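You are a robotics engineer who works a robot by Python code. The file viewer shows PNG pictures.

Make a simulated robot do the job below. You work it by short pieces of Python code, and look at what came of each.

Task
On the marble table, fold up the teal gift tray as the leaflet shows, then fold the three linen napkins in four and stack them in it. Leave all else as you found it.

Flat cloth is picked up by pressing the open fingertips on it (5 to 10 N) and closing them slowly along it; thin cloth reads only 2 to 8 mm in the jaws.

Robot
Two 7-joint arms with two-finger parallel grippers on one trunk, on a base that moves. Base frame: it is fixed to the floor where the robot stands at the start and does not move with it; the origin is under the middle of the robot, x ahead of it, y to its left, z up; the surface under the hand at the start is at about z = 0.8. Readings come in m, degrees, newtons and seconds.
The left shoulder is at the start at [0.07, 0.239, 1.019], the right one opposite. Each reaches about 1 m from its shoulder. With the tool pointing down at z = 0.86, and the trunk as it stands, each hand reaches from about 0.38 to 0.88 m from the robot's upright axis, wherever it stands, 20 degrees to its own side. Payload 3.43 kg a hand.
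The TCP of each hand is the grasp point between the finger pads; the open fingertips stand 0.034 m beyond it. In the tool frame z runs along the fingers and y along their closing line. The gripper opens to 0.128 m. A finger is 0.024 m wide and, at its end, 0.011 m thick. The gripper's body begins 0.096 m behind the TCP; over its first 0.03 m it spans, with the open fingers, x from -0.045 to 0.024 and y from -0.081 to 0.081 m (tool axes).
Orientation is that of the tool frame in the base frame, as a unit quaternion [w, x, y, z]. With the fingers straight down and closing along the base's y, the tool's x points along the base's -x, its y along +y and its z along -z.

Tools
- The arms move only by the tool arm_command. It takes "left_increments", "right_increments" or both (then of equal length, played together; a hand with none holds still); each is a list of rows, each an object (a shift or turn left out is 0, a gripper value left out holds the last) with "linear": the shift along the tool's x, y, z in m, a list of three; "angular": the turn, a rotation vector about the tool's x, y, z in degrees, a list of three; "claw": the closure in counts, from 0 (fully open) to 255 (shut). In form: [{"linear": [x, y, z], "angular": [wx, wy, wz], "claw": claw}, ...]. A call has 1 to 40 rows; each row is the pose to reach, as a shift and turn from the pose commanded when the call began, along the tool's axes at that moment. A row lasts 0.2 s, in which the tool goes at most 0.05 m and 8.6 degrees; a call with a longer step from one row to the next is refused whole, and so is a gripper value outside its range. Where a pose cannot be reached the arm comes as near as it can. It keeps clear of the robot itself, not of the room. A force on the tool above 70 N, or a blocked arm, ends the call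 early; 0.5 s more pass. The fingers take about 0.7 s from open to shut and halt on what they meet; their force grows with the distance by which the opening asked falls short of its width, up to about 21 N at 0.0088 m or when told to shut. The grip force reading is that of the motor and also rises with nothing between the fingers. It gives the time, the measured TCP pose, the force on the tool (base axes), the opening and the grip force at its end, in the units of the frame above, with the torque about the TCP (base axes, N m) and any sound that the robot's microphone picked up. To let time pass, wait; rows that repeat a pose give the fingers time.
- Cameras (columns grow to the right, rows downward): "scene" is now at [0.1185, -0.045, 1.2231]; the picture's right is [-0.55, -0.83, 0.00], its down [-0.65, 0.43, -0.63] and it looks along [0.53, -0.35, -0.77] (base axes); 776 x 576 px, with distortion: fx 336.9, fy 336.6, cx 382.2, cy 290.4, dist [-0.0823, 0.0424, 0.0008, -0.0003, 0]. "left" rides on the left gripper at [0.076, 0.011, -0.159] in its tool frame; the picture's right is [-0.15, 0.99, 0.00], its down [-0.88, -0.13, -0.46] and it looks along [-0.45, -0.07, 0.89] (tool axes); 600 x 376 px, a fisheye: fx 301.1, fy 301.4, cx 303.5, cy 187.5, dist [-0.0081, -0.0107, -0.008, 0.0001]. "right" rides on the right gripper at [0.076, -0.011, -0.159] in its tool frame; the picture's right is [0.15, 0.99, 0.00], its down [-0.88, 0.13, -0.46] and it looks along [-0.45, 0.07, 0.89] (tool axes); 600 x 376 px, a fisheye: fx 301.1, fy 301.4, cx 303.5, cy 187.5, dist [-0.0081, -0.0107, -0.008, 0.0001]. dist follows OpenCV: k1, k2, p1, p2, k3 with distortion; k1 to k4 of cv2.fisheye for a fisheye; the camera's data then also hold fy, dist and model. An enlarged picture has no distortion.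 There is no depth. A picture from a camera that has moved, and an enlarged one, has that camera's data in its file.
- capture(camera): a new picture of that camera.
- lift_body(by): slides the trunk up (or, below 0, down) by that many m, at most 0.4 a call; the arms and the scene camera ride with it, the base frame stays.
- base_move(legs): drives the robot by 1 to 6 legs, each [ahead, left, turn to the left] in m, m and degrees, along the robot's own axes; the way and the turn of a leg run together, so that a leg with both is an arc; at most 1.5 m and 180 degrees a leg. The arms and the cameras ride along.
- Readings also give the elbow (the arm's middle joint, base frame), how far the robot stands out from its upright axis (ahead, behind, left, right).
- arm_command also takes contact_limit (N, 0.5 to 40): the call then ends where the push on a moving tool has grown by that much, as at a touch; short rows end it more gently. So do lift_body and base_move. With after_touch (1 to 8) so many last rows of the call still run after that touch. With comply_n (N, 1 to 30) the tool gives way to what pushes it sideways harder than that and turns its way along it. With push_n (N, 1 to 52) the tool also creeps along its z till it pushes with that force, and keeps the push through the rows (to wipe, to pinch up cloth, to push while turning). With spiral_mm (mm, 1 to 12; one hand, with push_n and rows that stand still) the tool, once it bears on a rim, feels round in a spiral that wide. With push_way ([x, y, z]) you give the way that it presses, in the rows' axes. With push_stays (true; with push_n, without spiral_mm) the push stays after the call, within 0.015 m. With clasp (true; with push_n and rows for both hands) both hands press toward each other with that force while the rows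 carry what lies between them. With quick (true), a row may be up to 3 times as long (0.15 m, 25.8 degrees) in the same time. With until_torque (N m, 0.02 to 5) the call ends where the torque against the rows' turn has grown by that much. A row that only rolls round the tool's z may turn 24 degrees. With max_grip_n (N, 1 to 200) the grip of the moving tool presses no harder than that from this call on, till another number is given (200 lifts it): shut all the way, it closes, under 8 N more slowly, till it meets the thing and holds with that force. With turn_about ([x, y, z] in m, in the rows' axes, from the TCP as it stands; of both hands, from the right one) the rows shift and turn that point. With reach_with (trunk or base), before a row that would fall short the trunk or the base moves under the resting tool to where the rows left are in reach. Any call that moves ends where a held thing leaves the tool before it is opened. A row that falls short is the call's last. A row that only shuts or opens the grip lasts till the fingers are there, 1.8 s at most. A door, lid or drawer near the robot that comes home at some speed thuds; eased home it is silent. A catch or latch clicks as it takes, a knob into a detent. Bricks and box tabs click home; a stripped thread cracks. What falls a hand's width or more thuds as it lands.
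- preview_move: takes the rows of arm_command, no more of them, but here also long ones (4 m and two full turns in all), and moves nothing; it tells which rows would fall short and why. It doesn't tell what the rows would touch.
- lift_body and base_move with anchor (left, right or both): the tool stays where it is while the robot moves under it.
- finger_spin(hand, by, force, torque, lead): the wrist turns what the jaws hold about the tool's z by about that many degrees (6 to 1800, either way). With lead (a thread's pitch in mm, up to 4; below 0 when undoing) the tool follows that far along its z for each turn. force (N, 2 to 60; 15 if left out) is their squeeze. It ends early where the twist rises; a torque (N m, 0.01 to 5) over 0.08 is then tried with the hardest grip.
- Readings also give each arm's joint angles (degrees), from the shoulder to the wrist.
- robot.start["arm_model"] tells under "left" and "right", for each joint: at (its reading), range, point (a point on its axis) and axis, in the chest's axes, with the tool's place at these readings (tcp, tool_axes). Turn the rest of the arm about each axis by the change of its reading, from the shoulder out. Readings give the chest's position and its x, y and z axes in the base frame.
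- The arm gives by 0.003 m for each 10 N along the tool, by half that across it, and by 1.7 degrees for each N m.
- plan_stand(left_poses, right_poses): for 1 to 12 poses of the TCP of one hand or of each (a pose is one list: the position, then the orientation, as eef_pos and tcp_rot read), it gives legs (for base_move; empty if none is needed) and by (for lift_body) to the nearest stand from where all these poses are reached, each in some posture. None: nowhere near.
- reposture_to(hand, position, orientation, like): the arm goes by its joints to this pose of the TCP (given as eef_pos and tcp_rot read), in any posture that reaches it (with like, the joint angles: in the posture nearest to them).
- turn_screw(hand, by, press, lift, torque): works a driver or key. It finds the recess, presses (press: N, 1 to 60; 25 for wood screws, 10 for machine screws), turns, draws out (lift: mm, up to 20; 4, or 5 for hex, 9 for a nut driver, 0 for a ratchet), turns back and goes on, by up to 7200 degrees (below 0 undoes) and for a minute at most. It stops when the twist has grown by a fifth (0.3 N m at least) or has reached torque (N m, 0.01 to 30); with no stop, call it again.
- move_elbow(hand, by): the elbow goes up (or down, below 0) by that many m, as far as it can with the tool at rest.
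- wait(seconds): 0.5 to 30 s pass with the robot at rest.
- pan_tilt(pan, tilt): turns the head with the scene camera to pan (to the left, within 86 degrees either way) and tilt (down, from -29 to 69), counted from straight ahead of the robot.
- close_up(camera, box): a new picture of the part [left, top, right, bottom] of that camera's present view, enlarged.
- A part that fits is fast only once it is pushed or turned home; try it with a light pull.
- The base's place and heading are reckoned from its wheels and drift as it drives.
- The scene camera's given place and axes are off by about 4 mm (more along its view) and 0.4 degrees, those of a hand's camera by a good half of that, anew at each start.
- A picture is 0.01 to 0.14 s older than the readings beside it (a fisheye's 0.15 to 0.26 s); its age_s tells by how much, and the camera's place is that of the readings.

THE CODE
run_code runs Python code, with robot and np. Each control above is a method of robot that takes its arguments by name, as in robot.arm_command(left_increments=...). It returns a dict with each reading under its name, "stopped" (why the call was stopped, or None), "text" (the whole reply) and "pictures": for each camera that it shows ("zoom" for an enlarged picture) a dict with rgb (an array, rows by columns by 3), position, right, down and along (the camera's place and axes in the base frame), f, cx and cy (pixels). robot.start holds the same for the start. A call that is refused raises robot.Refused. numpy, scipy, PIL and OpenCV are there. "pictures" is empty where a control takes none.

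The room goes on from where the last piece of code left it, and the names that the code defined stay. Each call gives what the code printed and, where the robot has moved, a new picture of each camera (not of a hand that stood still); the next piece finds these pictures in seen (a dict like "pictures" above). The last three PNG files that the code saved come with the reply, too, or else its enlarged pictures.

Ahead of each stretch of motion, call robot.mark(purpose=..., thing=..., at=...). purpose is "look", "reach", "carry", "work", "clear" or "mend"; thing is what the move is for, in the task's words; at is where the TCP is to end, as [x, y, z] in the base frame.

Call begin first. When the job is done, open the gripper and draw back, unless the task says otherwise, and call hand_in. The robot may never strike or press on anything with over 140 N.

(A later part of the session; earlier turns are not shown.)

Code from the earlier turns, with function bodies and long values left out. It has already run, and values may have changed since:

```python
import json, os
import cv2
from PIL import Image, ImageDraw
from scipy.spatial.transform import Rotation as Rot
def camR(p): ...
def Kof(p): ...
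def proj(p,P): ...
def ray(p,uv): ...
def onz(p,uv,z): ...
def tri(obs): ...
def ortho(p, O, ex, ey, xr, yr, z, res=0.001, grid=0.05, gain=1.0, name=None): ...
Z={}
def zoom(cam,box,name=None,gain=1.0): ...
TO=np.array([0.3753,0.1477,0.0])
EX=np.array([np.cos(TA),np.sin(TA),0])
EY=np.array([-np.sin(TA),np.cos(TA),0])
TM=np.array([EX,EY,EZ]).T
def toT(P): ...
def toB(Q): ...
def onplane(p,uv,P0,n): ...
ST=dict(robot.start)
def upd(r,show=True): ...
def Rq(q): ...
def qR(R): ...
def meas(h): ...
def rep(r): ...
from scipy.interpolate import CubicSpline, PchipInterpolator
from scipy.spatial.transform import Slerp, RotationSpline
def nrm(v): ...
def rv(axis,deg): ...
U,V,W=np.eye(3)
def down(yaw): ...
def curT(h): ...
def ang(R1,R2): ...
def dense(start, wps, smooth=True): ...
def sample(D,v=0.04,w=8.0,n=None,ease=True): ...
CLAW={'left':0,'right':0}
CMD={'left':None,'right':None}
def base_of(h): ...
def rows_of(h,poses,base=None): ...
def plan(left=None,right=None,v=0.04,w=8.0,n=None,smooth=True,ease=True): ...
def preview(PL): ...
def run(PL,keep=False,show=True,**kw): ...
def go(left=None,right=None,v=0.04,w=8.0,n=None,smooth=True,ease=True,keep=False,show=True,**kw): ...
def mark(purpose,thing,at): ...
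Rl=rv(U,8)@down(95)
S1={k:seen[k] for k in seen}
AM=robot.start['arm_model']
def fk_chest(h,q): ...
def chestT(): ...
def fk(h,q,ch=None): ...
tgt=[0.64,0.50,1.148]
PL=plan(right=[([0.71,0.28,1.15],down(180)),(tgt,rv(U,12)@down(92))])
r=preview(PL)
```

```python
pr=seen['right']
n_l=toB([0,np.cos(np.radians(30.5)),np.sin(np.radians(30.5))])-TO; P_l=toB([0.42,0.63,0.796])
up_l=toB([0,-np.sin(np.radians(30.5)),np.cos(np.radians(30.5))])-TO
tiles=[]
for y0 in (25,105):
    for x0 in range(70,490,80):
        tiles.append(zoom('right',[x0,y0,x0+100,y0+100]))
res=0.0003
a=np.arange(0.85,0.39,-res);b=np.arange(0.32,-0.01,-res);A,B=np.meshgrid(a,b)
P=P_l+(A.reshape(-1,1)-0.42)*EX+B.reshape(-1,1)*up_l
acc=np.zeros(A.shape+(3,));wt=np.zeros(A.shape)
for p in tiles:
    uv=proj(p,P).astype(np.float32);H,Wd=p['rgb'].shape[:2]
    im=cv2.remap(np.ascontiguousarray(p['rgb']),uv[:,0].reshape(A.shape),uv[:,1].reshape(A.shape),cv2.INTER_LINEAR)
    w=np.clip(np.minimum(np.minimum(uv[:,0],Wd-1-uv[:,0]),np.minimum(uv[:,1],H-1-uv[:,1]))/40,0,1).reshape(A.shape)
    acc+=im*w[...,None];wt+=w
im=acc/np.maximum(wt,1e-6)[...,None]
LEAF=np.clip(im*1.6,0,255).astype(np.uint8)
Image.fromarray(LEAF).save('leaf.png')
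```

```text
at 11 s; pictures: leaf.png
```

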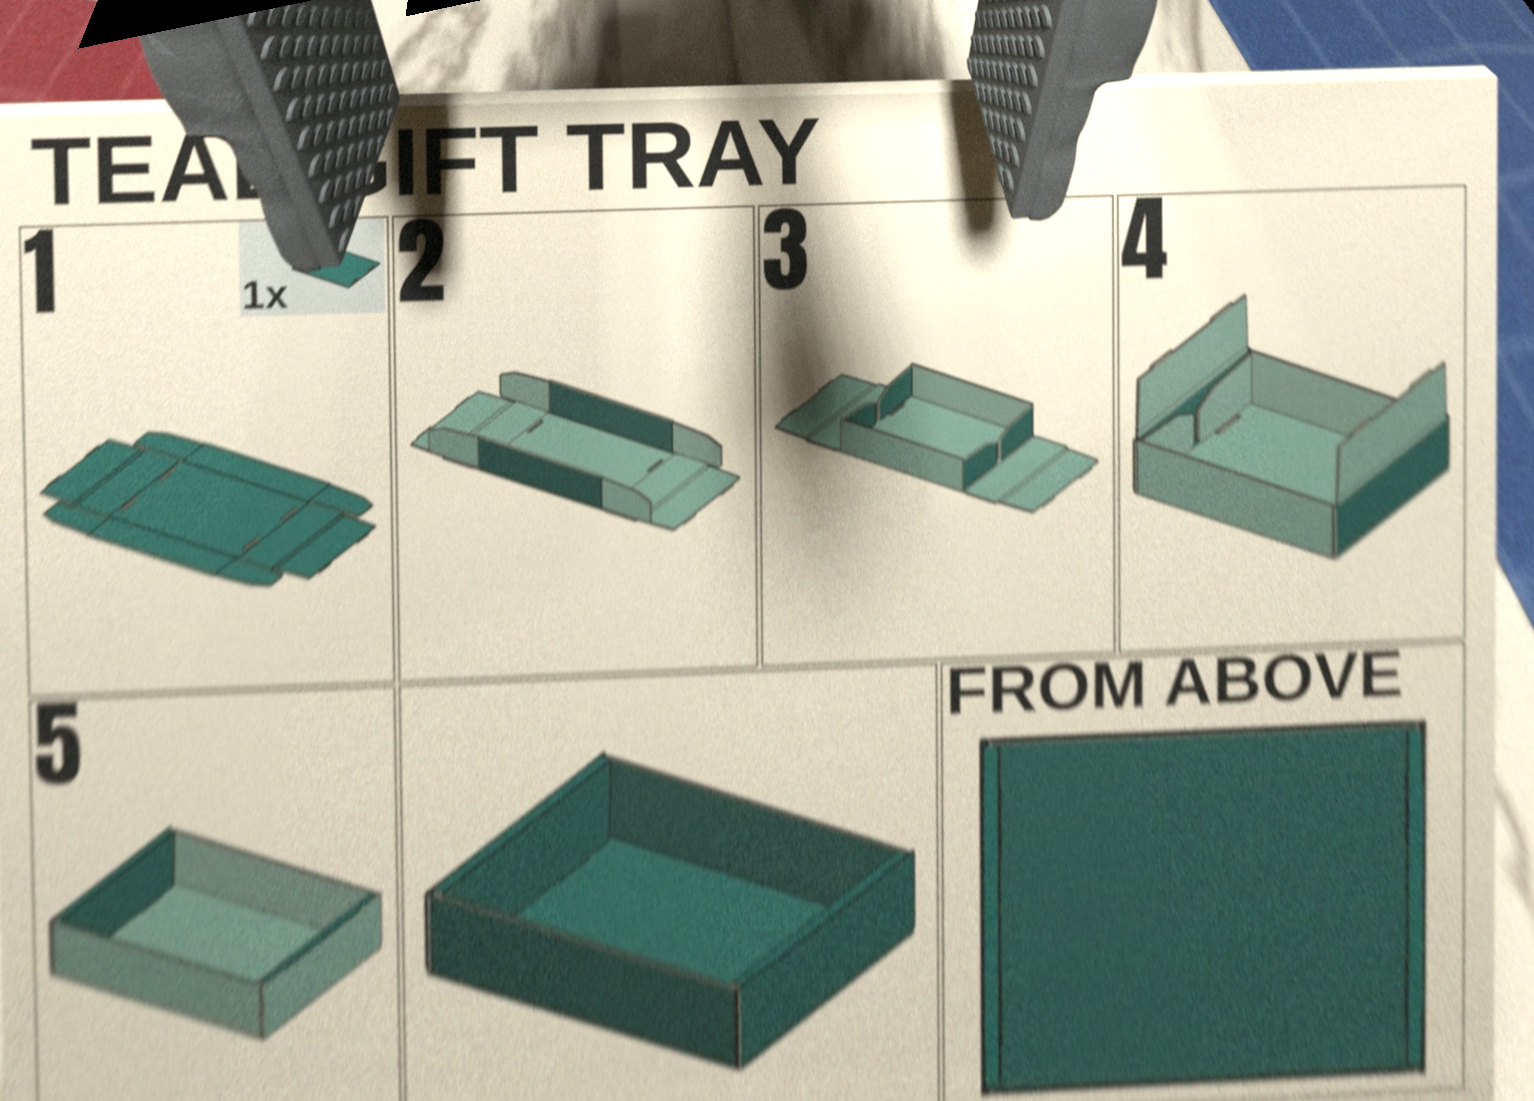

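```python
Z['g']=zoom('scene',[150,110,260,195],'a.png',2.2)
Z['h']=zoom('scene',[50,140,160,225],'b.png',2.2)
Z['i']=zoom('left',[140,130,240,230],'c.png',1.8)
```

```text
at 11 s; pictures: a.png, b.png, c.png
```

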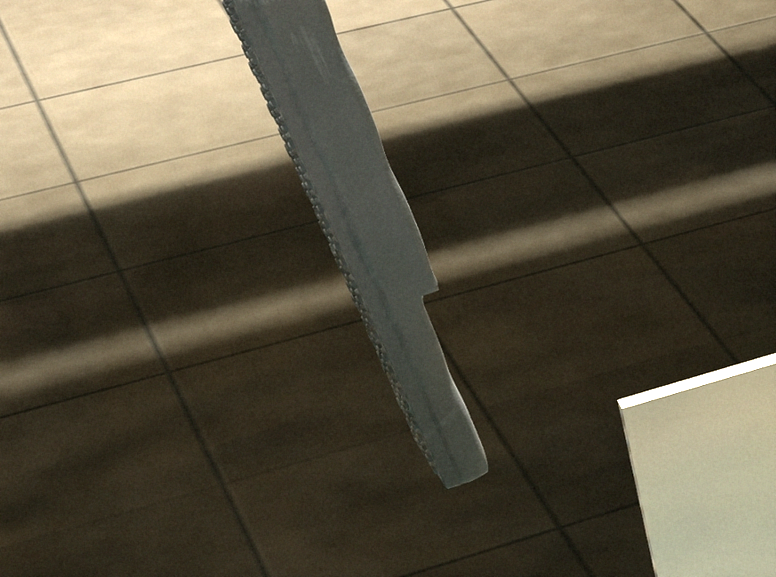

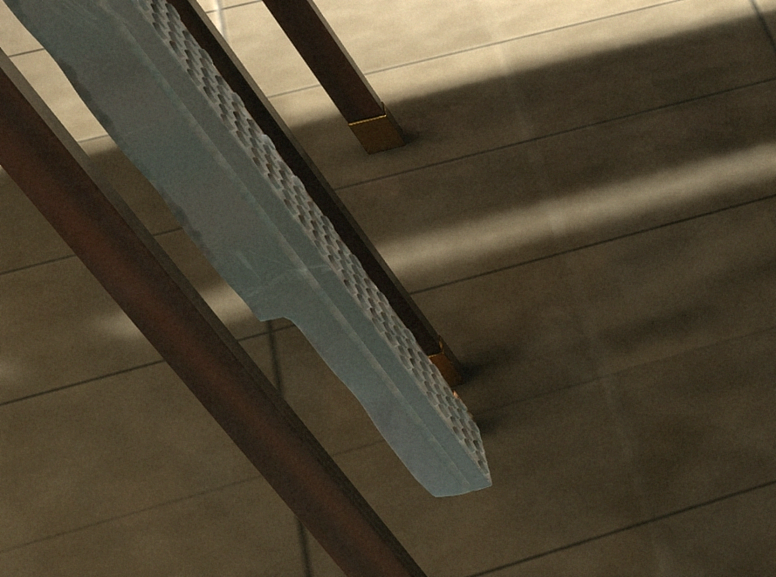

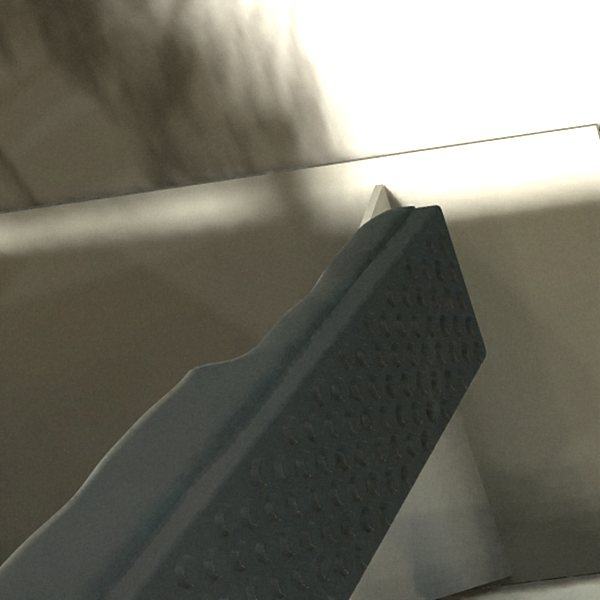

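```python
def mosaic(tiles,xr,yr,z,res=0.0004,grid=0.02,gain=1.5,name=None):
    xs=np.arange(xr[0],xr[1],res);ys=np.arange(yr[1],yr[0],-res);A,B=np.meshgrid(xs,ys)
    P=toB(np.c_[A.ravel(),B.ravel(),np.full(A.size,z)])
    acc=np.zeros(A.shape+(3,));wt=np.zeros(A.shape)
    for p in tiles:
        uv=proj(p,P).astype(np.float32);H,Wd=p['rgb'].shape[:2]
        im=cv2.remap(np.ascontiguousarray(p['rgb']),uv[:,0].reshape(A.shape),uv[:,1].reshape(A.shape),cv2.INTER_LINEAR)
        w=np.clip(np.minimum(np.minimum(uv[:,0],Wd-1-uv[:,0]),np.minimum(uv[:,1],H-1-uv[:,1]))/40,0,1).reshape(A.shape)
        acc+=im*w[...,None];wt+=w
    im=np.clip(acc/np.maximum(wt,1e-6)[...,None]*gain,0,255).astype(np.uint8)
    if name:
        I=Image.fromarray(im);d=ImageDraw.Draw(I,'RGBA')
        if grid:
            for g in np.arange(np.ceil(xr[0]/grid-1e-9)*grid,xr[1],grid):
                u=(g-xr[0])/res;d.line([(u,0),(u,im.shape[0])],fill=(255,255,0,50));d.text((u+2,2),f'{g:.2f}',fill=(255,0,0,255))
            for g in np.arange(np.ceil(yr[0]/grid-1e-9)*grid,yr[1],grid):
                v=(yr[1]-g)/res;d.line([(0,v),(im.shape[1],v)],fill=(255,255,0,50));d.text((2,v+2),f'{g:.2f}',fill=(255,0,0,255))
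        I.save(name)
    return im
TS1=[zoom('scene',[x,y,x+140,y+104]) for x,y in [(135,400),(135,325),(215,380),(205,305),(280,330),(275,275)]]
TL1=[zoom('left',[x,0,x+110,110]) for x in (130,220,310)]
m1=mosaic(TS1,(0.05,0.58),(0.03,0.38),0.797,name='a.png');m2=mosaic(TL1,(0.05,0.58),(0.03,0.38),0.797,name='b.png',gain=1.2)
```

```text
at 11 s; pictures: a.png, b.png
```

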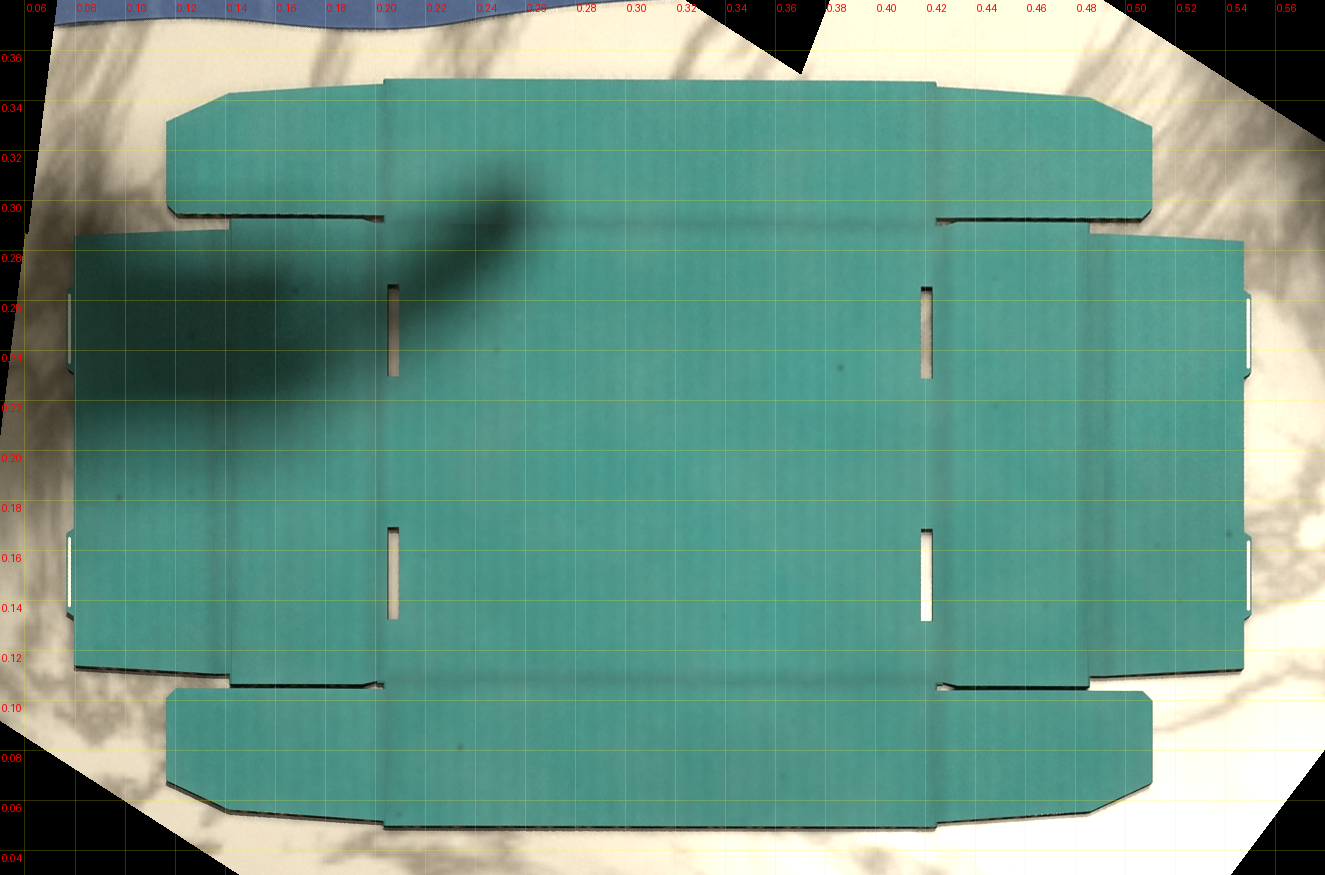

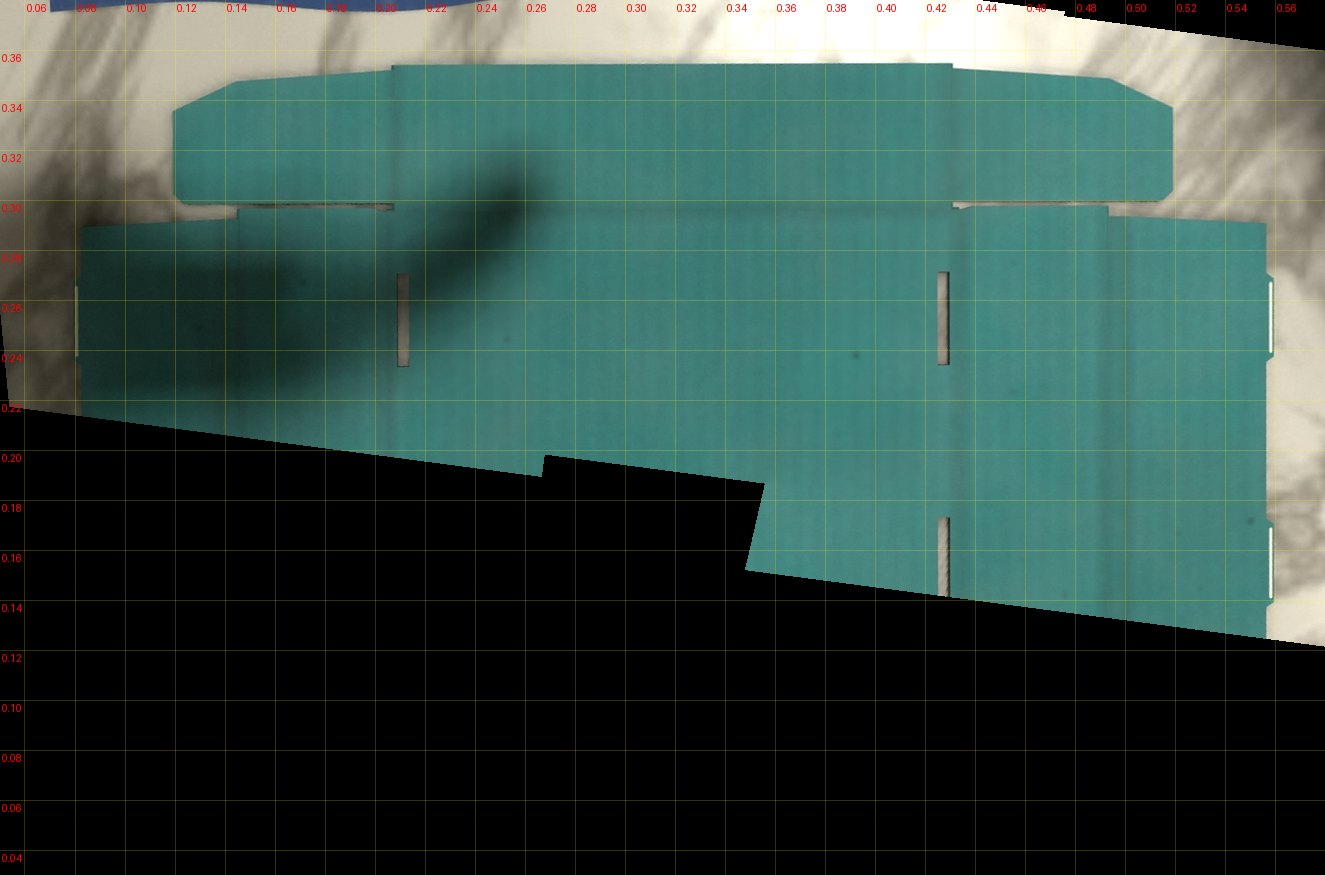

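```python
def jac(h,q,ch=None):
    p,R,pts,axs=fk(h,q,ch);return p,R,np.vstack([np.cross(axs,p-pts).T,axs.T]),pts
def track(h,q,poses,ch=None,sub=4,null=0.0):
    q=np.array(q,float);rg=np.array(AM[h]['range']);out=[]
    p0,R0=fk(h,q,ch)[:2]
    for P in poses:
        sl=Slerp([0,1],Rot.from_matrix([R0,P[1]]))
        for k in range(1,sub+1):
            pt=p0+(P[0]-p0)*k/sub;Rt=sl(k/sub).as_matrix()
            for it in range(3):
                p,R,J,pts=jac(h,q,ch);e=np.r_[pt-p,Rot.from_matrix(Rt@R.T).as_rotvec()]
                free=np.ones(7,bool)
                for _ in range(3):
                    Jf=J*free;dq=np.degrees(Jf.T@np.linalg.solve(Jf@Jf.T+1e-5*np.eye(6),e))
                    bad=((q+dq<rg[:,0])|(q+dq>rg[:,1]))&free
                    if not bad.any():break
                    free&=~bad
                q=np.clip(q+dq,rg[:,0],rg[:,1])
        p0,R0=P[0],P[1];p,R,J,pts=jac(h,q,ch);out.append((q.copy(),np.linalg.norm(p-P[0]),pts[3]))
    return out
o=track('right',[18.7,108.2,2.4,126.4,-63.1,96.4,-144.7],PL['right']);print(o[-1])
from scipy.optimize import least_squares
def ik(h,p,R,q0,elz=None,ch=None):
    rg=np.array(AM[h]['range'])
    def f(q):
        a,B,pts,_=fk(h,q,ch);r=[*(a-p)*10,*Rot.from_matrix(B@R.T).as_rotvec(),*(1e-5*(q-q0))]
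        if elz is not None:r.append(0.5*(pts[3][2]-elz))
        return r
    s=least_squares(f,np.clip(q0,rg[:,0]+.1,rg[:,1]-.1),bounds=(rg[:,0],rg[:,1]));a,B,pts,_=fk(h,s.x,ch)
    return s.x.round(0),round(float(np.linalg.norm(a-p)),4),pts[3].round(2)
for ez in(1.0,1.05,1.1,1.15,1.2,1.25):
    print(ez,ik('right',np.array([0.36,0.30,0.85]),down(0),np.array([50,40,-20,100,-50,90,120.]),ez))
for wps in ([([0.64,0.30,1.12],down(70)),([0.50,0.28,0.95],down(30)),([0.36,0.30,0.86],down(0))],
            [([0.70,0.22,1.10],down(70)),([0.62,0.18,0.92],down(35)),([0.36,0.30,0.86],down(0))]):
    PL2=plan(right=wps);preview(PL2)
    for x in track('right',ST['right_joint angles'],PL2['right'])[::2]: print(x[0].round(0),round(x[1],4),x[2].round(2))
```

```text
(array([-59.0693, 146.9958,  54.1062,  61.3675, -63.5323,  76.6131,  18.9424]), np.float64(8.06093414046179e-11), array([0.7309, 0.1251, 1.3749]))
1.0 (array([  59.,   22.,  -63.,  100., -117.,  107.,  158.]), 0.0, array([0.65, 0.15, 1.  ]))
1.05 (array([  67.,   25.,  -75.,  100., -110.,   98.,  162.]), 0.0, array([0.67, 0.17, 1.05]))
1.1 (array([  75.,   26.,  -87.,  100., -104.,   89.,  165.]), 0.0, array([0.68, 0.18, 1.1 ]))
1.15 (array([ 84.,  25., -99., 100., -98.,  80., 167.]), 0.0, array([0.67, 0.19, 1.15]))
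1.2 (array([  92.,   24., -110.,  100.,  -92.,   70.,  167.]), 0.0, array([0.66, 0.2 , 1.2 ]))
1.25 (array([  99.,   20., -122.,  100.,  -85.,   60.,  167.]), 0.0, array([0.64, 0.2 , 1.25]))
17 rows: right hand would fall short: row 14, 15, 16, 17 (row 14: joint 1, 2 at its end (1 is at the shoulder); short by 0.041 m and 7.0 degrees; another posture of the arm reaches the last pose; with reach_with the robot looks for a place from which the rows are in reach)
[-57. 144.  56.  68. -66.  78.  24.] 0.0 [0.75 0.11 1.38]
[-51. 137.  53.  85. -66.  79.  39.] 0.0 [0.79 0.07 1.39]
[-46. 132.  50.  98. -65.  80.  53.] 0.0 [0.82 0.03 1.4 ]
[-46. 131.  46. 104. -65.  77.  71.] 0.0 [0.83 0.03 1.39]
[-50. 136.  44. 109. -68.  68.  92.] 0.0 [0.8  0.06 1.39]
[-56. 143.  42. 112. -71.  59. 112.] 0.0 [0.76 0.1  1.38]
[-64. 147.  48. 112. -78.  58. 135.] 0.0085 [0.73 0.14 1.34]
[-64. 147.  48. 115. -80.  56. 152.] 0.08 [0.73 0.14 1.34]
[-64. 147.  49. 116. -81.  56. 163.] 0.1311 [0.73 0.14 1.34]
22 rows: right hand would fall short: row 18, 19, 20, 21, 22 (row 18: joint 1, 2 at its end (1 is at the shoulder); short by 0.021 m and 2.0 degrees; another posture of the arm reaches the last pose; with reach_with the robot looks for a place from which the rows are in reach)
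[-58. 143.  56.  67. -66.  77.  23.] 0.0 [0.75 0.11 1.38]
[-51. 135.  53.  83. -68.  78.  33.] 0.0 [0.81 0.06 1.39]
[-45. 127.  50.  96. -69.  81.  42.] 0.0 [0.85 0.01 1.38]
[-39. 120.  47. 108. -70.  84.  53.] 0.0 [ 0.88 -0.04  1.37]
[-38. 115.  43. 117. -72.  83.  70.] 0.0 [ 0.9  -0.06  1.34]
[-44. 116.  39. 124. -79.  74.  89.] 0.0 [ 0.9  -0.04  1.33]
[-53. 120.  38. 127. -87.  64. 110.] 0.0 [0.88 0.   1.32]
[-62. 131.  40. 128. -92.  57. 135.] 0.0 [0.83 0.07 1.31]
[-66. 144.  40. 122. -91.  51. 152.] 0.0 [0.75 0.13 1.32]
[-66. 146.  45. 119. -86.  53. 158.] 0.0559 [0.74 0.14 1.33]
[-66. 146.  49. 117. -82.  57. 163.] 0.119 [0.74 0.14 1.33]
at 11 s; pictures: scene
```

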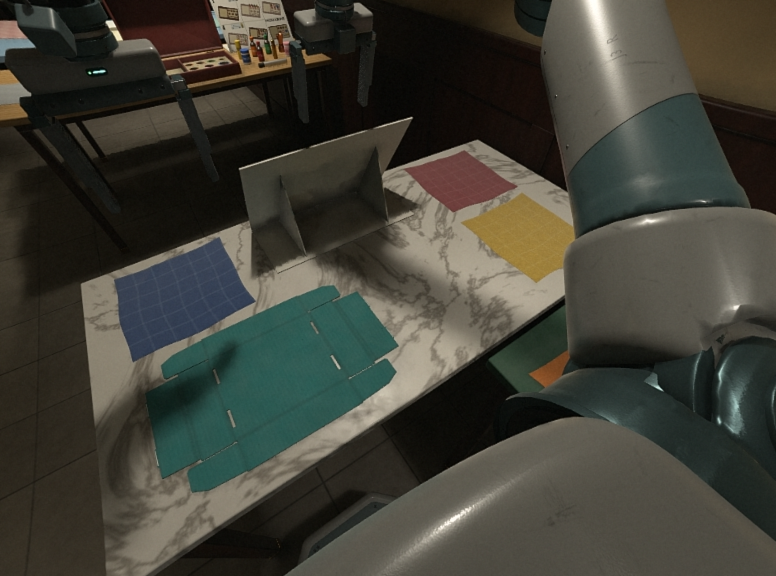

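```python
def tipTCP(tip,R): return np.array(tip,float)-0.034*R[:,2]
YA=15
RA=rv(rv(W,YA)@V,15)@down(YA)     # right hand as holder: top leans to the right
print(RA)
pA=tipTCP([0.352,0.2,0.88],RA)
for ez in(1.05,1.1,1.15,1.2):
    print(ez,ik('right',pA,RA,np.array([60,30,-60,100,-100,90,140.]),ez))
qg=ik('right',pA,RA,np.array([60,30,-60,100,-100,90,140.]),1.15)[0]
PL2=plan(right=[([0.62,0.27,1.10],down(70))])
q1=track('right',ST['right_joint angles'],PL2['right'])[-1][0]
for q0 in(np.array(ST['right_joint angles']),q1):
    print()
    for s in np.linspace(0,1,9):
        p,R,pts,_=fk('right',q0+(qg-q0)*s);print(p.round(2),R[:,2].round(2),pts[3].round(2))
```

```text
[[ 0.933   0.2588 -0.25  ]
 [ 0.25   -0.9659 -0.067 ]
 [-0.2588  0.     -0.9659]]
1.05 (array([ 64.,  34., -67., 121., -99.,  93., 157.]), 0.0, array([0.73, 0.14, 1.05]))
1.1 (array([ 73.,  36., -78., 121., -95.,  84., 158.]), 0.0, array([0.75, 0.15, 1.1 ]))
1.15 (array([ 82.,  37., -90., 121., -92.,  75., 159.]), 0.0, array([0.75, 0.15, 1.15]))
1.2 (array([  91.,   36., -101.,  121.,  -89.,   66.,  159.]), 0.0, array([0.75, 0.16, 1.2 ]))

[0.64 0.49 1.15] [-0.    0.21 -0.98] [0.74 0.12 1.37]
[0.84 0.41 1.2 ] [ 0.15  0.25 -0.96] [0.82 0.02 1.41]
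[0.96 0.3  1.17] [ 0.16  0.21 -0.96] [ 0.89 -0.09  1.38]
[1.   0.22 1.06] [ 0.03  0.17 -0.98] [ 0.94 -0.16  1.31]
[0.93 0.2  0.95] [-0.17  0.14 -0.98] [ 0.95 -0.17  1.21]
[0.79 0.22 0.87] [-0.36  0.08 -0.93] [ 0.94 -0.13  1.12]
[0.61 0.25 0.86] [-0.46 -0.01 -0.89] [ 0.9  -0.04  1.07]
[0.46 0.24 0.88] [-0.42 -0.08 -0.9 ] [0.83 0.07 1.08]
[0.36 0.2  0.91] [-0.25 -0.08 -0.96] [0.75 0.15 1.15]

[0.62 0.27 1.1 ] [ 0. -0. -1.] [0.84 0.02 1.39]
[0.73 0.24 1.1 ] [-0.01  0.06 -1.  ] [ 0.89 -0.08  1.38]
[0.79 0.19 1.06] [-0.1   0.08 -0.99] [ 0.93 -0.14  1.32]
[0.79 0.17 0.99] [-0.24  0.09 -0.97] [ 0.95 -0.17  1.24]
[0.73 0.18 0.93] [-0.38  0.07 -0.92] [ 0.95 -0.15  1.15]
[0.63 0.2  0.9 ] [-0.48  0.02 -0.88] [ 0.92 -0.09  1.09]
[0.52 0.21 0.89] [-0.5  -0.06 -0.86] [ 0.88 -0.01  1.06]
[0.42 0.21 0.9 ] [-0.43 -0.11 -0.9 ] [0.82 0.08 1.08]
[0.36 0.2  0.91] [-0.25 -0.08 -0.96] [0.75 0.15 1.15]
at 11 s; pictures: none, as the robot has not moved
```

```python
def claw_of(o): return float(np.clip(255*(1-o/0.128),0,255))
def padTCP(c,R,o,s): # TCP so that the bottom edge of pad s (+1: +y finger) is at c
    return np.array(c,float)-0.034*R[:,2]-s*o/2*R[:,1]
RBf=rv(U,-2.5)@down(180)
pB=padTCP([0.245,0.358,0.835],RBf,0.11,+1)
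PL=plan(right=[([0.64,0.32,1.135],down(80)),([0.64,0.19,1.05],down(55),claw_of(0.09))],left=[([0.255,0.33,1.0],down(222)),(pB,RBf,claw_of(0.11))])
r=preview(PL)
print(track('left',ST['left_joint angles'],PL['left'])[-1],track('right',ST['right_joint angles'],PL['right'])[-1])
if 'every row' in r['text']:
    mark('reach','teal gift tray: far long wall',pB)
    run(PL)
```

```text
13 rows: every row is in reach
(array([ 86.9234,  18.6296, -99.7827,  94.0551,  88.6304, -80.1415, -15.1513]), np.float64(3.4372011428810456e-13), array([-0.0664,  0.1993,  1.1706])) (array([-40.0736, 120.1441,  41.3294, 124.1737, -72.491 ,  75.1807,  87.5813]), np.float64(3.4143136279741643e-13), array([ 0.8815, -0.0341,  1.3627]))
t 14.3 stopped: None
  l T [0.2448 0.3044 0.8722] x [-1. -0.  0.] z [-0.   -0.04 -1.  ] F [ 0.6 -0.5 -0.1] M [ 0.09  0.11 -0.01] open 0.1099 g 0.1 
     q [86.9, 19.0, -99.5, 94.8, 88.3, -80.4, -14.5] elb [-0.07  0.2   1.17]
  r T [0.6394 0.1887 1.0509] x [ 0.58  0.82 -0.  ] z [-0.  0. -1.] F [ 0.   0.7 -0.6] M [-0.12  0.02  0.01] open 0.0896 g 0.0 
     q [-39.6, 120.2, 41.3, 124.9, -72.4, 75.2, 88.4] elb [ 0.88 -0.04  1.36]
  > left joints allow a turn about the tool's z of: [150.0, -190.0]
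  > right joints allow a turn about the tool's z of: [100.0, -260.0]
at 14 s; pictures: scene, right, left
```

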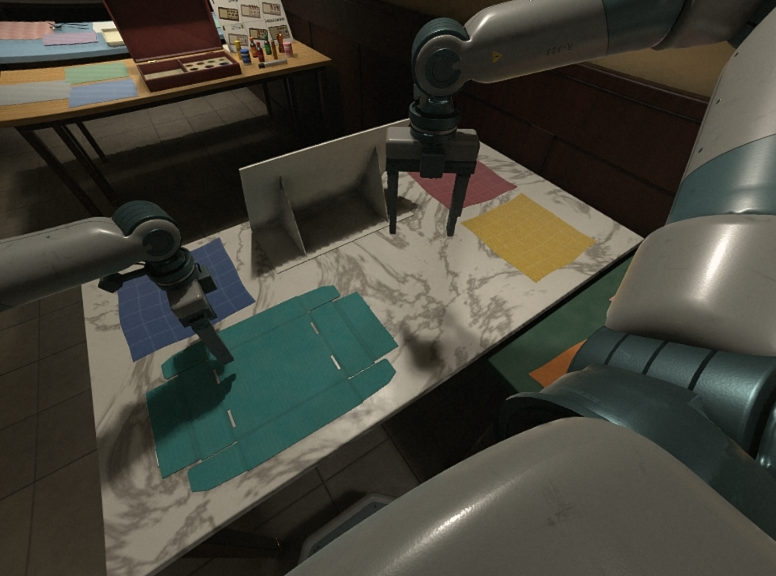

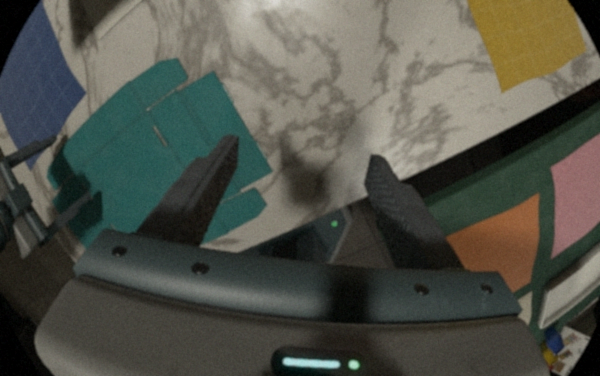

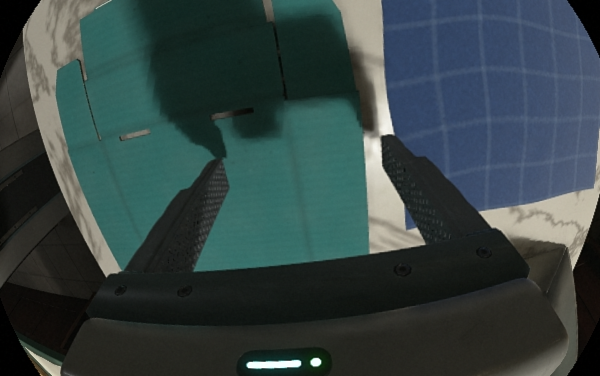

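```python
YA=20
RA=rv(rv(W,YA)@V,15)@down(YA)
pA=tipTCP([0.38,0.2,0.87],RA)
qg,e,el=ik('right',pA,RA,np.array([60,30,-60,100,-100,90,140.]),1.08);print(qg,e,el)
q0=np.array(ST['right_joint angles'])
for s in np.linspace(0,1,9):
    p,R,pts,_=fk('right',q0+(qg-q0)*s);print(p.round(2),R[:,2].round(2),pts[3].round(2))
mark('reach','teal gift tray: base, to hold it down',pA)
try:
    r=upd(robot.reposture_to(hand='right',position=[float(a) for a in toB(pA)],orientation=qR(TM@RA),like=[float(a) for a in qg]))
except robot.Refused as e: print('refused',e)
```

```text
[ 69.  39. -74. 120. -96.  87. 149.] 0.0 [0.77 0.13 1.08]
[0.64 0.19 1.05] [ 0.  0. -1.] [ 0.88 -0.04  1.37]
[0.71 0.17 1.04] [-0.03  0.04 -1.  ] [ 0.92 -0.11  1.33]
[0.75 0.15 1.01] [-0.12  0.05 -0.99] [ 0.94 -0.16  1.27]
[0.74 0.14 0.96] [-0.23  0.05 -0.97] [ 0.95 -0.17  1.2 ]
[0.69 0.15 0.92] [-0.34  0.03 -0.94] [ 0.94 -0.15  1.12]
[0.62 0.17 0.89] [-0.42 -0.01 -0.91] [ 0.92 -0.1   1.07]
[0.54 0.19 0.89] [-0.43 -0.06 -0.9 ] [ 0.88 -0.03  1.04]
[0.45 0.2  0.89] [-0.38 -0.1  -0.92] [0.83 0.05 1.04]
[0.39 0.21 0.91] [-0.24 -0.07 -0.97] [0.77 0.13 1.08]
t 21.3 stopped: None
  l T [0.2441 0.304  0.8723] x [-1. -0.  0.] z [-0.   -0.04 -1.  ] F [ 0.1 -0.3 -0.1] M [0.05 0.02 0.  ] open 0.1099 g 0.0 
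     q [89.9, 19.1, -100.5, 95.6, 91.0, -80.1, -14.2] elb [-0.07  0.2   1.17]
  r T [0.3884 0.2031 0.9024] x [ 0.91  0.33 -0.26] z [-0.25 -0.09 -0.96] F [-0.1 -0.2 -0.5] M [ 0.01 -0.01  0.  ] open 0.0896 g 0.0 
     q [-67.2, 147.7, 51.5, 121.2, -75.8, 45.4, 146.0] elb [0.73 0.15 1.31]
at 21 s; pictures: scene, right
```

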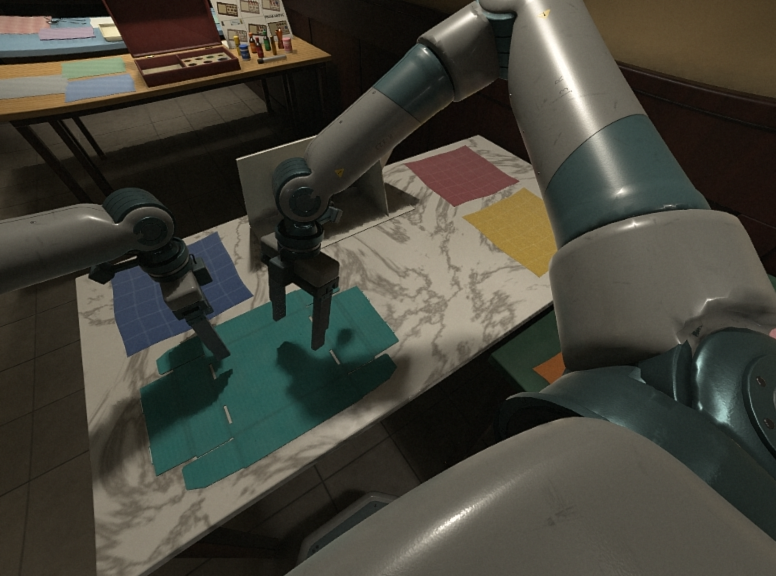

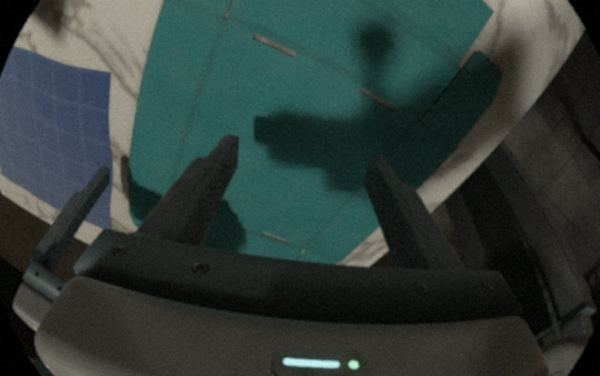

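```python
print(r['text'])
pA2=tipTCP([0.365,0.2,0.797],RA)
preview(plan(right=[(pA2,RA,claw_of(0.07))]))
print(chestT())
for dz in (0.0,):
    print(robot.plan_stand(right_poses=[[*map(float,toB(pA2)),*qR(TM@RA)]])['text'])
import inspect
print([a for a in dir(robot) if not a.startswith('_')])
```

```text
time: 21.3
left_eef_pos: [0.5552, -0.1982, 0.8723]
left_tcp_rot: [-0.018, 0.836, 0.548, -0.011]
left_contact_force: [-0.3, 0.0, -0.1]
left_torque: [0.0, -0.06, 0.0]
left_opening: 0.1099
left_gripper_force: 0.0
left_joint angles: [89.9, 19.1, -100.5, 95.6, 91.0, -80.1, -14.2]
left_elbow: [0.583, 0.132, 1.173]
right_eef_pos: [0.4047, -0.2896, 0.9024]
right_tcp_rot: [0.097, -0.676, 0.725, 0.091]
right_contact_force: [-0.1, 0.2, -0.5]
right_torque: [-0.01, -0.01, 0.0]
right_opening: 0.0896
right_gripper_force: 0.0
right_joint angles: [-67.2, 147.7, 51.5, 121.2, -75.8, 45.4, 146.0]
right_elbow: [0.216, -0.577, 1.306]
trunk travel left (down, up): [-0.68, 0.26]
robot x, y, heading: [0.0046, 0.0032, -22.5]
stands out: [0.66, 0.3, 0.42, 0.53]
chest position: [0.0048, -0.0026, 1.1794]
chest axes: [[0.9204, -0.3908, -0.0045], [0.3908, 0.9205, 0.0005], [0.004, -0.0022, 1.0]]
head pan, tilt: [-33.5, 50.5]
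3 rows: every row is in reach
(array([ 0.2868, -0.2785,  1.1794]), array([[-0.0132, -0.9999,  0.0004],
       [ 0.9998, -0.0132,  0.0045],
       [-0.0045,  0.0005,  1.    ]]))
legs: []
by: 0.0
['Refused', 'start']
at 21 s; pictures: scene
```

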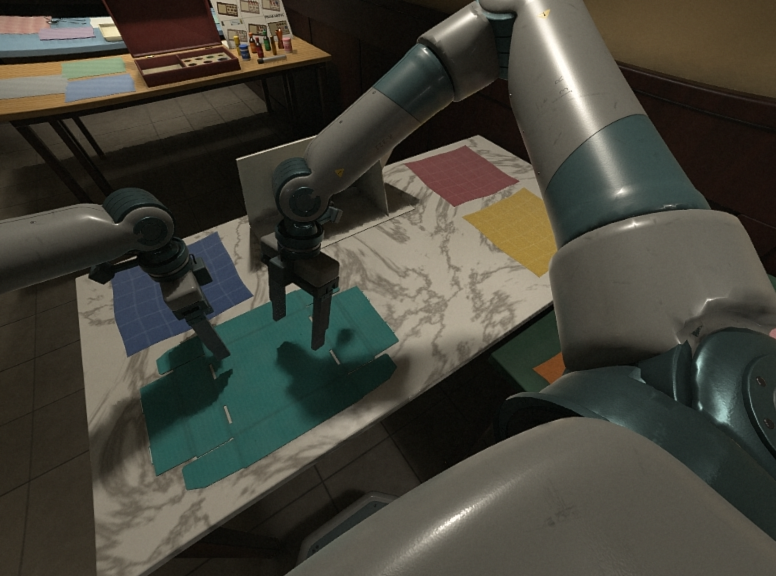

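```python
def swivel(h,q,dz,ch=None):
    q=np.array(q,float);rg=np.array(AM[h]['range'])+[[-1.5,1.5]];p0,R0,pts,_=fk(h,q,ch);z0=pts[3][2]
    for k in range(600):
        p,R,J,pts=jac(h,q,ch);n=np.linalg.svd(J)[2][-1]
        g=(fk(h,q+n*0.1,ch)[2][3][2]-pts[3][2])/0.1
        rem=z0+dz-pts[3][2]
        if abs(rem)<0.003 or abs(g)<1e-5:break
        qn=q+np.sign(rem*g)*n*1.0+np.degrees(np.linalg.pinv(J)@np.r_[p0-p,Rot.from_matrix(R0@R.T).as_rotvec()])
        if (qn<rg[:,0]).any() or (qn>rg[:,1]).any():break
        q=qn
    return q,fk(h,q,ch)[2][3]
q0=np.clip(ST['right_joint angles'],np.array(AM['right']['range'])[:,0],np.array(AM['right']['range'])[:,1])
p0,R0=curT('right')
def seg(a,b,n=12):
    return sample(dense((*a,0),[b]),n=n)
for wp,yaw in [([0.7,0.05,0.9],40),([0.8,0.05,0.88],40),([0.9,0.05,0.88],30),([0.6,0.0,0.9],40),([0.8,-0.02,0.9],30),([0.7,0.1,0.88],30),([0.95,0.1,0.88],30)]:
    w=(np.array(wp),down(yaw))
    qa,_,el=track('right',q0,seg((p0,R0),w))[-1]
    qb,_,elb=track('right',qa,seg(w,(pA2,RA)))[-1]
    qs,els=swivel('right',qa,-0.2)
    qc,_,elc=track('right',qs,seg(w,(pA2,RA)))[-1]
    print(wp,qa.round(0),el.round(2),'\n   back',qb.round(0),'\n   swiv',qs.round(0),els.round(2),'back',qc.round(0),elc.round(2))
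```

```text
[0.7, 0.05, 0.9] [-31.  89.  22. 143. -98.  85. 104.] [ 0.95 -0.17  1.17] 
   back [-66. 146.  42. 123. -79.  38. 144.] 
   swiv [  -1.   63.   10.  143. -100.  116.   99.] [ 0.91 -0.17  0.99] back [  40.   25.  -43.  118. -115.  112.  139.] [0.68 0.07 0.89]
[0.8, 0.05, 0.88] [ -38.   71.   39.  131. -102.   99.   80.] [ 0.94 -0.26  1.07] 
   back [-66. 146.  42. 123. -79.  38. 144.] 
   swiv [ -18.   59.   31.  131. -107.  116.   75.] [ 0.9  -0.24  0.97] back [  39.   24.  -41.  118. -116.  114.  138.] [0.67 0.06 0.88]
[0.9, 0.05, 0.88] [ -41.   67.   48.  117. -103.  101.   70.] [ 0.93 -0.28  1.06] 
   back [-66. 147.  42. 123. -79.  38. 144.] 
   swiv [ -22.   58.   42.  117. -111.  116.   65.] [ 0.9  -0.26  0.98] back [  39.   24.  -41.  118. -116.  114.  138.] [0.67 0.06 0.88]
[0.6, 0.0, 0.9] [ -40.  146.   -3.  143. -109.   24.  137.] [0.76 0.05 1.43] 
   back [-66. 147.  42. 123. -79.  38. 144.] 
   swiv [ -63.  109.   44.  143. -100.   71.  121.] [ 0.92 -0.05  1.23] back [-66. 147.  42. 123. -79.  38. 144.] [0.73 0.14 1.31]
[0.8, -0.02, 0.9] [ -41.   59.   53.  139. -100.  111.   85.] [ 0.91 -0.32  1.02] 
   back [-66. 146.  42. 123. -79.  38. 144.] 
   swiv [ -35.   57.   50.  139. -101.  116.   84.] [ 0.9  -0.31  0.99] back [  40.   24.  -42.  118. -115.  113.  138.] [0.68 0.07 0.89]
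[0.7, 0.1, 0.88] [-41. 104.  22. 135. -98.  68. 115.] [ 0.94 -0.11  1.25] 
   back [-66. 146.  42. 123. -79.  38. 144.] 
   swiv [-67.  97.  52. 135. -99.  77. 113.] [ 0.94 -0.12  1.19] back [-66. 146.  43. 124. -79.  38. 144.] [0.74 0.14 1.31]
[0.95, 0.1, 0.88] [ -39.   76.   41.  103. -100.   94.   65.] [ 0.94 -0.24  1.1 ] 
   back [-66. 146.  43. 124. -79.  39. 144.] 
   swiv [  -8.   60.   33.  103. -117.  116.   57.] [ 0.9  -0.21  0.98] back [  39.   23.  -41.  118. -116.  114.  137.] [0.67 0.06 0.88]
at 21 s; pictures: none, as the robot has not moved
```

```python
pH=tipTCP([0.365,0.2,0.825],RA)
for wp,yaw in [([0.74,0.06,0.9],25),([0.78,0.06,0.9],25),([0.78,0.04,0.9],25)]:
    w=(np.array(wp),down(yaw))
    qa,_,el=track('right',q0,seg((p0,R0),w))[-1];print(wp,qa.round(0),el.round(2))
    for dz in(-0.02,-0.04,-0.06,-0.08,-0.1):
        qs,els=swivel('right',qa,dz)
        qc,_,elc=track('right',qs,seg(w,(pH,RA)))[-1]
        print('   ',dz,qs.round(0),els.round(2),'back',qc.round(0),elc.round(2))
```

```text
[0.74, 0.06, 0.9] [-31.  81.  28. 138. -98.  93. 109.] [ 0.95 -0.21  1.12]
    -0.02 [-25.  79.  24. 138. -98.  96. 108.] [ 0.95 -0.21  1.1 ] back [-66. 146.  46. 123. -78.  41. 144.] [0.74 0.14 1.31]
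    -0.04 [-20.  76.  21. 138. -99. 100. 108.] [ 0.94 -0.21  1.08] back [  44.   25.  -43.  119. -111.  113.  142.] [0.68 0.08 0.91]
    -0.06 [-16.  73.  19. 138. -99. 103. 107.] [ 0.94 -0.21  1.06] back [  44.   25.  -43.  119. -111.  113.  142.] [0.68 0.08 0.91]
    -0.08 [ -13.   70.   18.  138. -100.  107.  107.] [ 0.93 -0.2   1.04] back [  44.   25.  -43.  119. -111.  113.  142.] [0.68 0.08 0.91]
    -0.1 [ -10.   68.   18.  138. -100.  110.  106.] [ 0.92 -0.2   1.02] back [  44.   25.  -43.  119. -111.  113.  142.] [0.68 0.08 0.91]
[0.78, 0.06, 0.9] [-34.  75.  36. 133. -99.  99. 100.] [ 0.94 -0.23  1.09]
    -0.02 [-29.  73.  33. 133. -99. 102.  99.] [ 0.94 -0.23  1.07] back [-65. 147.  45. 123. -77.  40. 144.] [0.73 0.14 1.31]
    -0.04 [ -23.   70.   30.  133. -100.  106.   98.] [ 0.93 -0.23  1.05] back [  43.   25.  -43.  119. -111.  114.  142.] [0.68 0.08 0.91]
    -0.06 [ -20.   68.   28.  133. -101.  109.   98.] [ 0.93 -0.23  1.03] back [  43.   25.  -43.  119. -111.  114.  142.] [0.68 0.08 0.91]
    -0.08 [ -16.   65.   27.  133. -102.  113.   97.] [ 0.92 -0.22  1.01] back [  43.   25.  -43.  119. -111.  113.  142.] [0.68 0.08 0.91]
    -0.1 [ -13.   63.   27.  133. -103.  116.   96.] [ 0.91 -0.22  0.99] back [  43.   25.  -43.  119. -111.  113.  142.] [0.68 0.08 0.91]
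[0.78, 0.04, 0.9] [-35.  71.  39. 136. -99. 103.  99.] [ 0.94 -0.25  1.07]
    -0.02 [ -30.   69.   37.  136. -100.  106.   98.] [ 0.93 -0.25  1.05] back [-66. 146.  46. 123. -77.  41. 144.] [0.74 0.14 1.31]
    -0.04 [ -25.   66.   34.  136. -101.  110.   97.] [ 0.92 -0.25  1.03] back [  43.   25.  -43.  119. -111.  113.  142.] [0.68 0.08 0.91]
    -0.06 [ -22.   64.   33.  136. -101.  113.   97.] [ 0.92 -0.24  1.01] back [  43.   25.  -43.  119. -111.  113.  142.] [0.68 0.08 0.91]
    -0.08 [ -19.   62.   32.  136. -102.  116.   96.] [ 0.91 -0.24  0.99] back [  43.   25.  -43.  119. -111.  113.  142.] [0.68 0.08 0.91]
    -0.1 [ -19.   62.   32.  136. -102.  116.   96.] [ 0.91 -0.24  0.99] back [  43.   25.  -43.  119. -111.  113.  142.] [0.68 0.08 0.91]
at 21 s; pictures: none, as the robot has not moved
```

```python
print(sorted(os.listdir('.'))[:80])
```

```text
['.link', '.mark', '.new', '.shown', 'a.png', 'b.png', 'c.png', 'd.png', 'e.png', 'f.png', 'leaf.png', 'map.png', 'now.json', 'pics', 'printed.txt']
at 21 s; pictures: none, as the robot has not moved
```

```python
def camrel(h,pic):
    p,R=meas(h);return R.T@(pic['position']-p),camR(pic)@R
CR={'right':camrel('right',seen['right']),'left':camrel('left',seen['left'])}
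def fakecam(h,pT,RT):
    p=toB(pT);R=TM@RT;c=dict(seen[h]);M=CR[h][1]@R.T
    c.update(position=p+R@CR[h][0],right=M[0],down=M[1],along=M[2]);return c
c=fakecam('right',[0.6394,0.1887,1.0509],down(55))
print(toT(onz(c,[(449,235),(538,195),(530,290),(552,250),(552,165),(545,300),(550,322),(598,255),(555,345),(575,335)],0.78)).round(2))
```

```text
[[ 0.78 -0.16  0.78]
 [ 1.01 -0.18  0.78]
 [ 1.   -0.52  0.78]
 [ 1.07 -0.39  0.78]
 [ 1.06 -0.12  0.78]
 [ 1.08 -0.64  0.78]
 [ 1.14 -0.85  0.78]
 [ 1.34 -0.61  0.78]
 [ 1.25 -1.2   0.78]
 [ 1.42 -1.29  0.78]]
at 21 s; pictures: none, as the robot has not moved
```

```python
wp=[0.76,0.06,0.9]
PL=plan(right=[(wp,down(25),claw_of(0.07))])
r=preview(PL)
if 'every row' in r['text']:
    mark('mend','right arm: shoulder at its joint limits',wp)
    run(PL)
    q=ST['right_joint angles'];pp=curT('right')
    print(track('right',q,seg(pp,(pH,RA)))[-1])
    for dz in(-0.03,-0.06,-0.1):
        qs,els=swivel('right',q,dz);print(dz,qs.round(0),els,track('right',qs,seg(pp,(pH,RA)))[-1])
```

```text
11 rows: every row is in reach
t 24.3 stopped: None
  l T [0.2447 0.3039 0.8722] x [-1. -0.  0.] z [-0.   -0.04 -1.  ] F [ 0.7 -1.1 -0.2] M [ 0.2   0.13 -0.02] open 0.1099 g 0.1 
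     q [87.4, 19.0, -100.0, 94.8, 88.8, -80.0, -14.6] elb [-0.07  0.2   1.17]
  r T [0.7611 0.0605 0.9004] x [0.9  0.43 0.  ] z [ 0.  0. -1.] F [ 0.3 -0.2 -0.3] M [0.03 0.08 0.  ] open 0.0707 g 0.0 
     q [-26.9, 74.6, 25.8, 135.5, -101.3, 98.3, 103.1] elb [ 0.94 -0.22  1.1 ]
  > right joints allow a turn about the tool's z of: [60.0, -270.0]
(array([-65.7206, 146.9258,  43.0673, 122.9095, -78.1519,  38.5924, 143.9837]), np.float64(0.05944304689535148), array([0.7354, 0.1405, 1.3295]))
-0.03 [ -21.   71.   23.  136. -102.  103.  102.] [ 0.934  -0.2234  1.0679] (array([  40.9059,   24.3415,  -42.4359,  117.7043, -113.9138,  113.2761,  139.2903]), np.float64(8.00360055661472e-13), array([0.6779, 0.0715, 0.9125]))
-0.06 [ -16.   66.   22.  136. -104.  109.  101.] [ 0.9227 -0.2205  1.0366] (array([  40.8909,   24.3265,  -42.4121,  117.7043, -113.9279,  113.299 ,  139.2793]), np.float64(8.002040275290182e-13), array([0.6778, 0.0714, 0.9124]))
-0.1 [ -11.   61.   22.  136. -105.  116.   99.] [ 0.9047 -0.2134  0.9976] (array([  40.8907,   24.3263,  -42.4117,  117.7043, -113.9281,  113.2993,  139.2791]), np.float64(8.000917954527268e-13), array([0.6778, 0.0714, 0.9124]))
at 24 s; pictures: scene, right
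```

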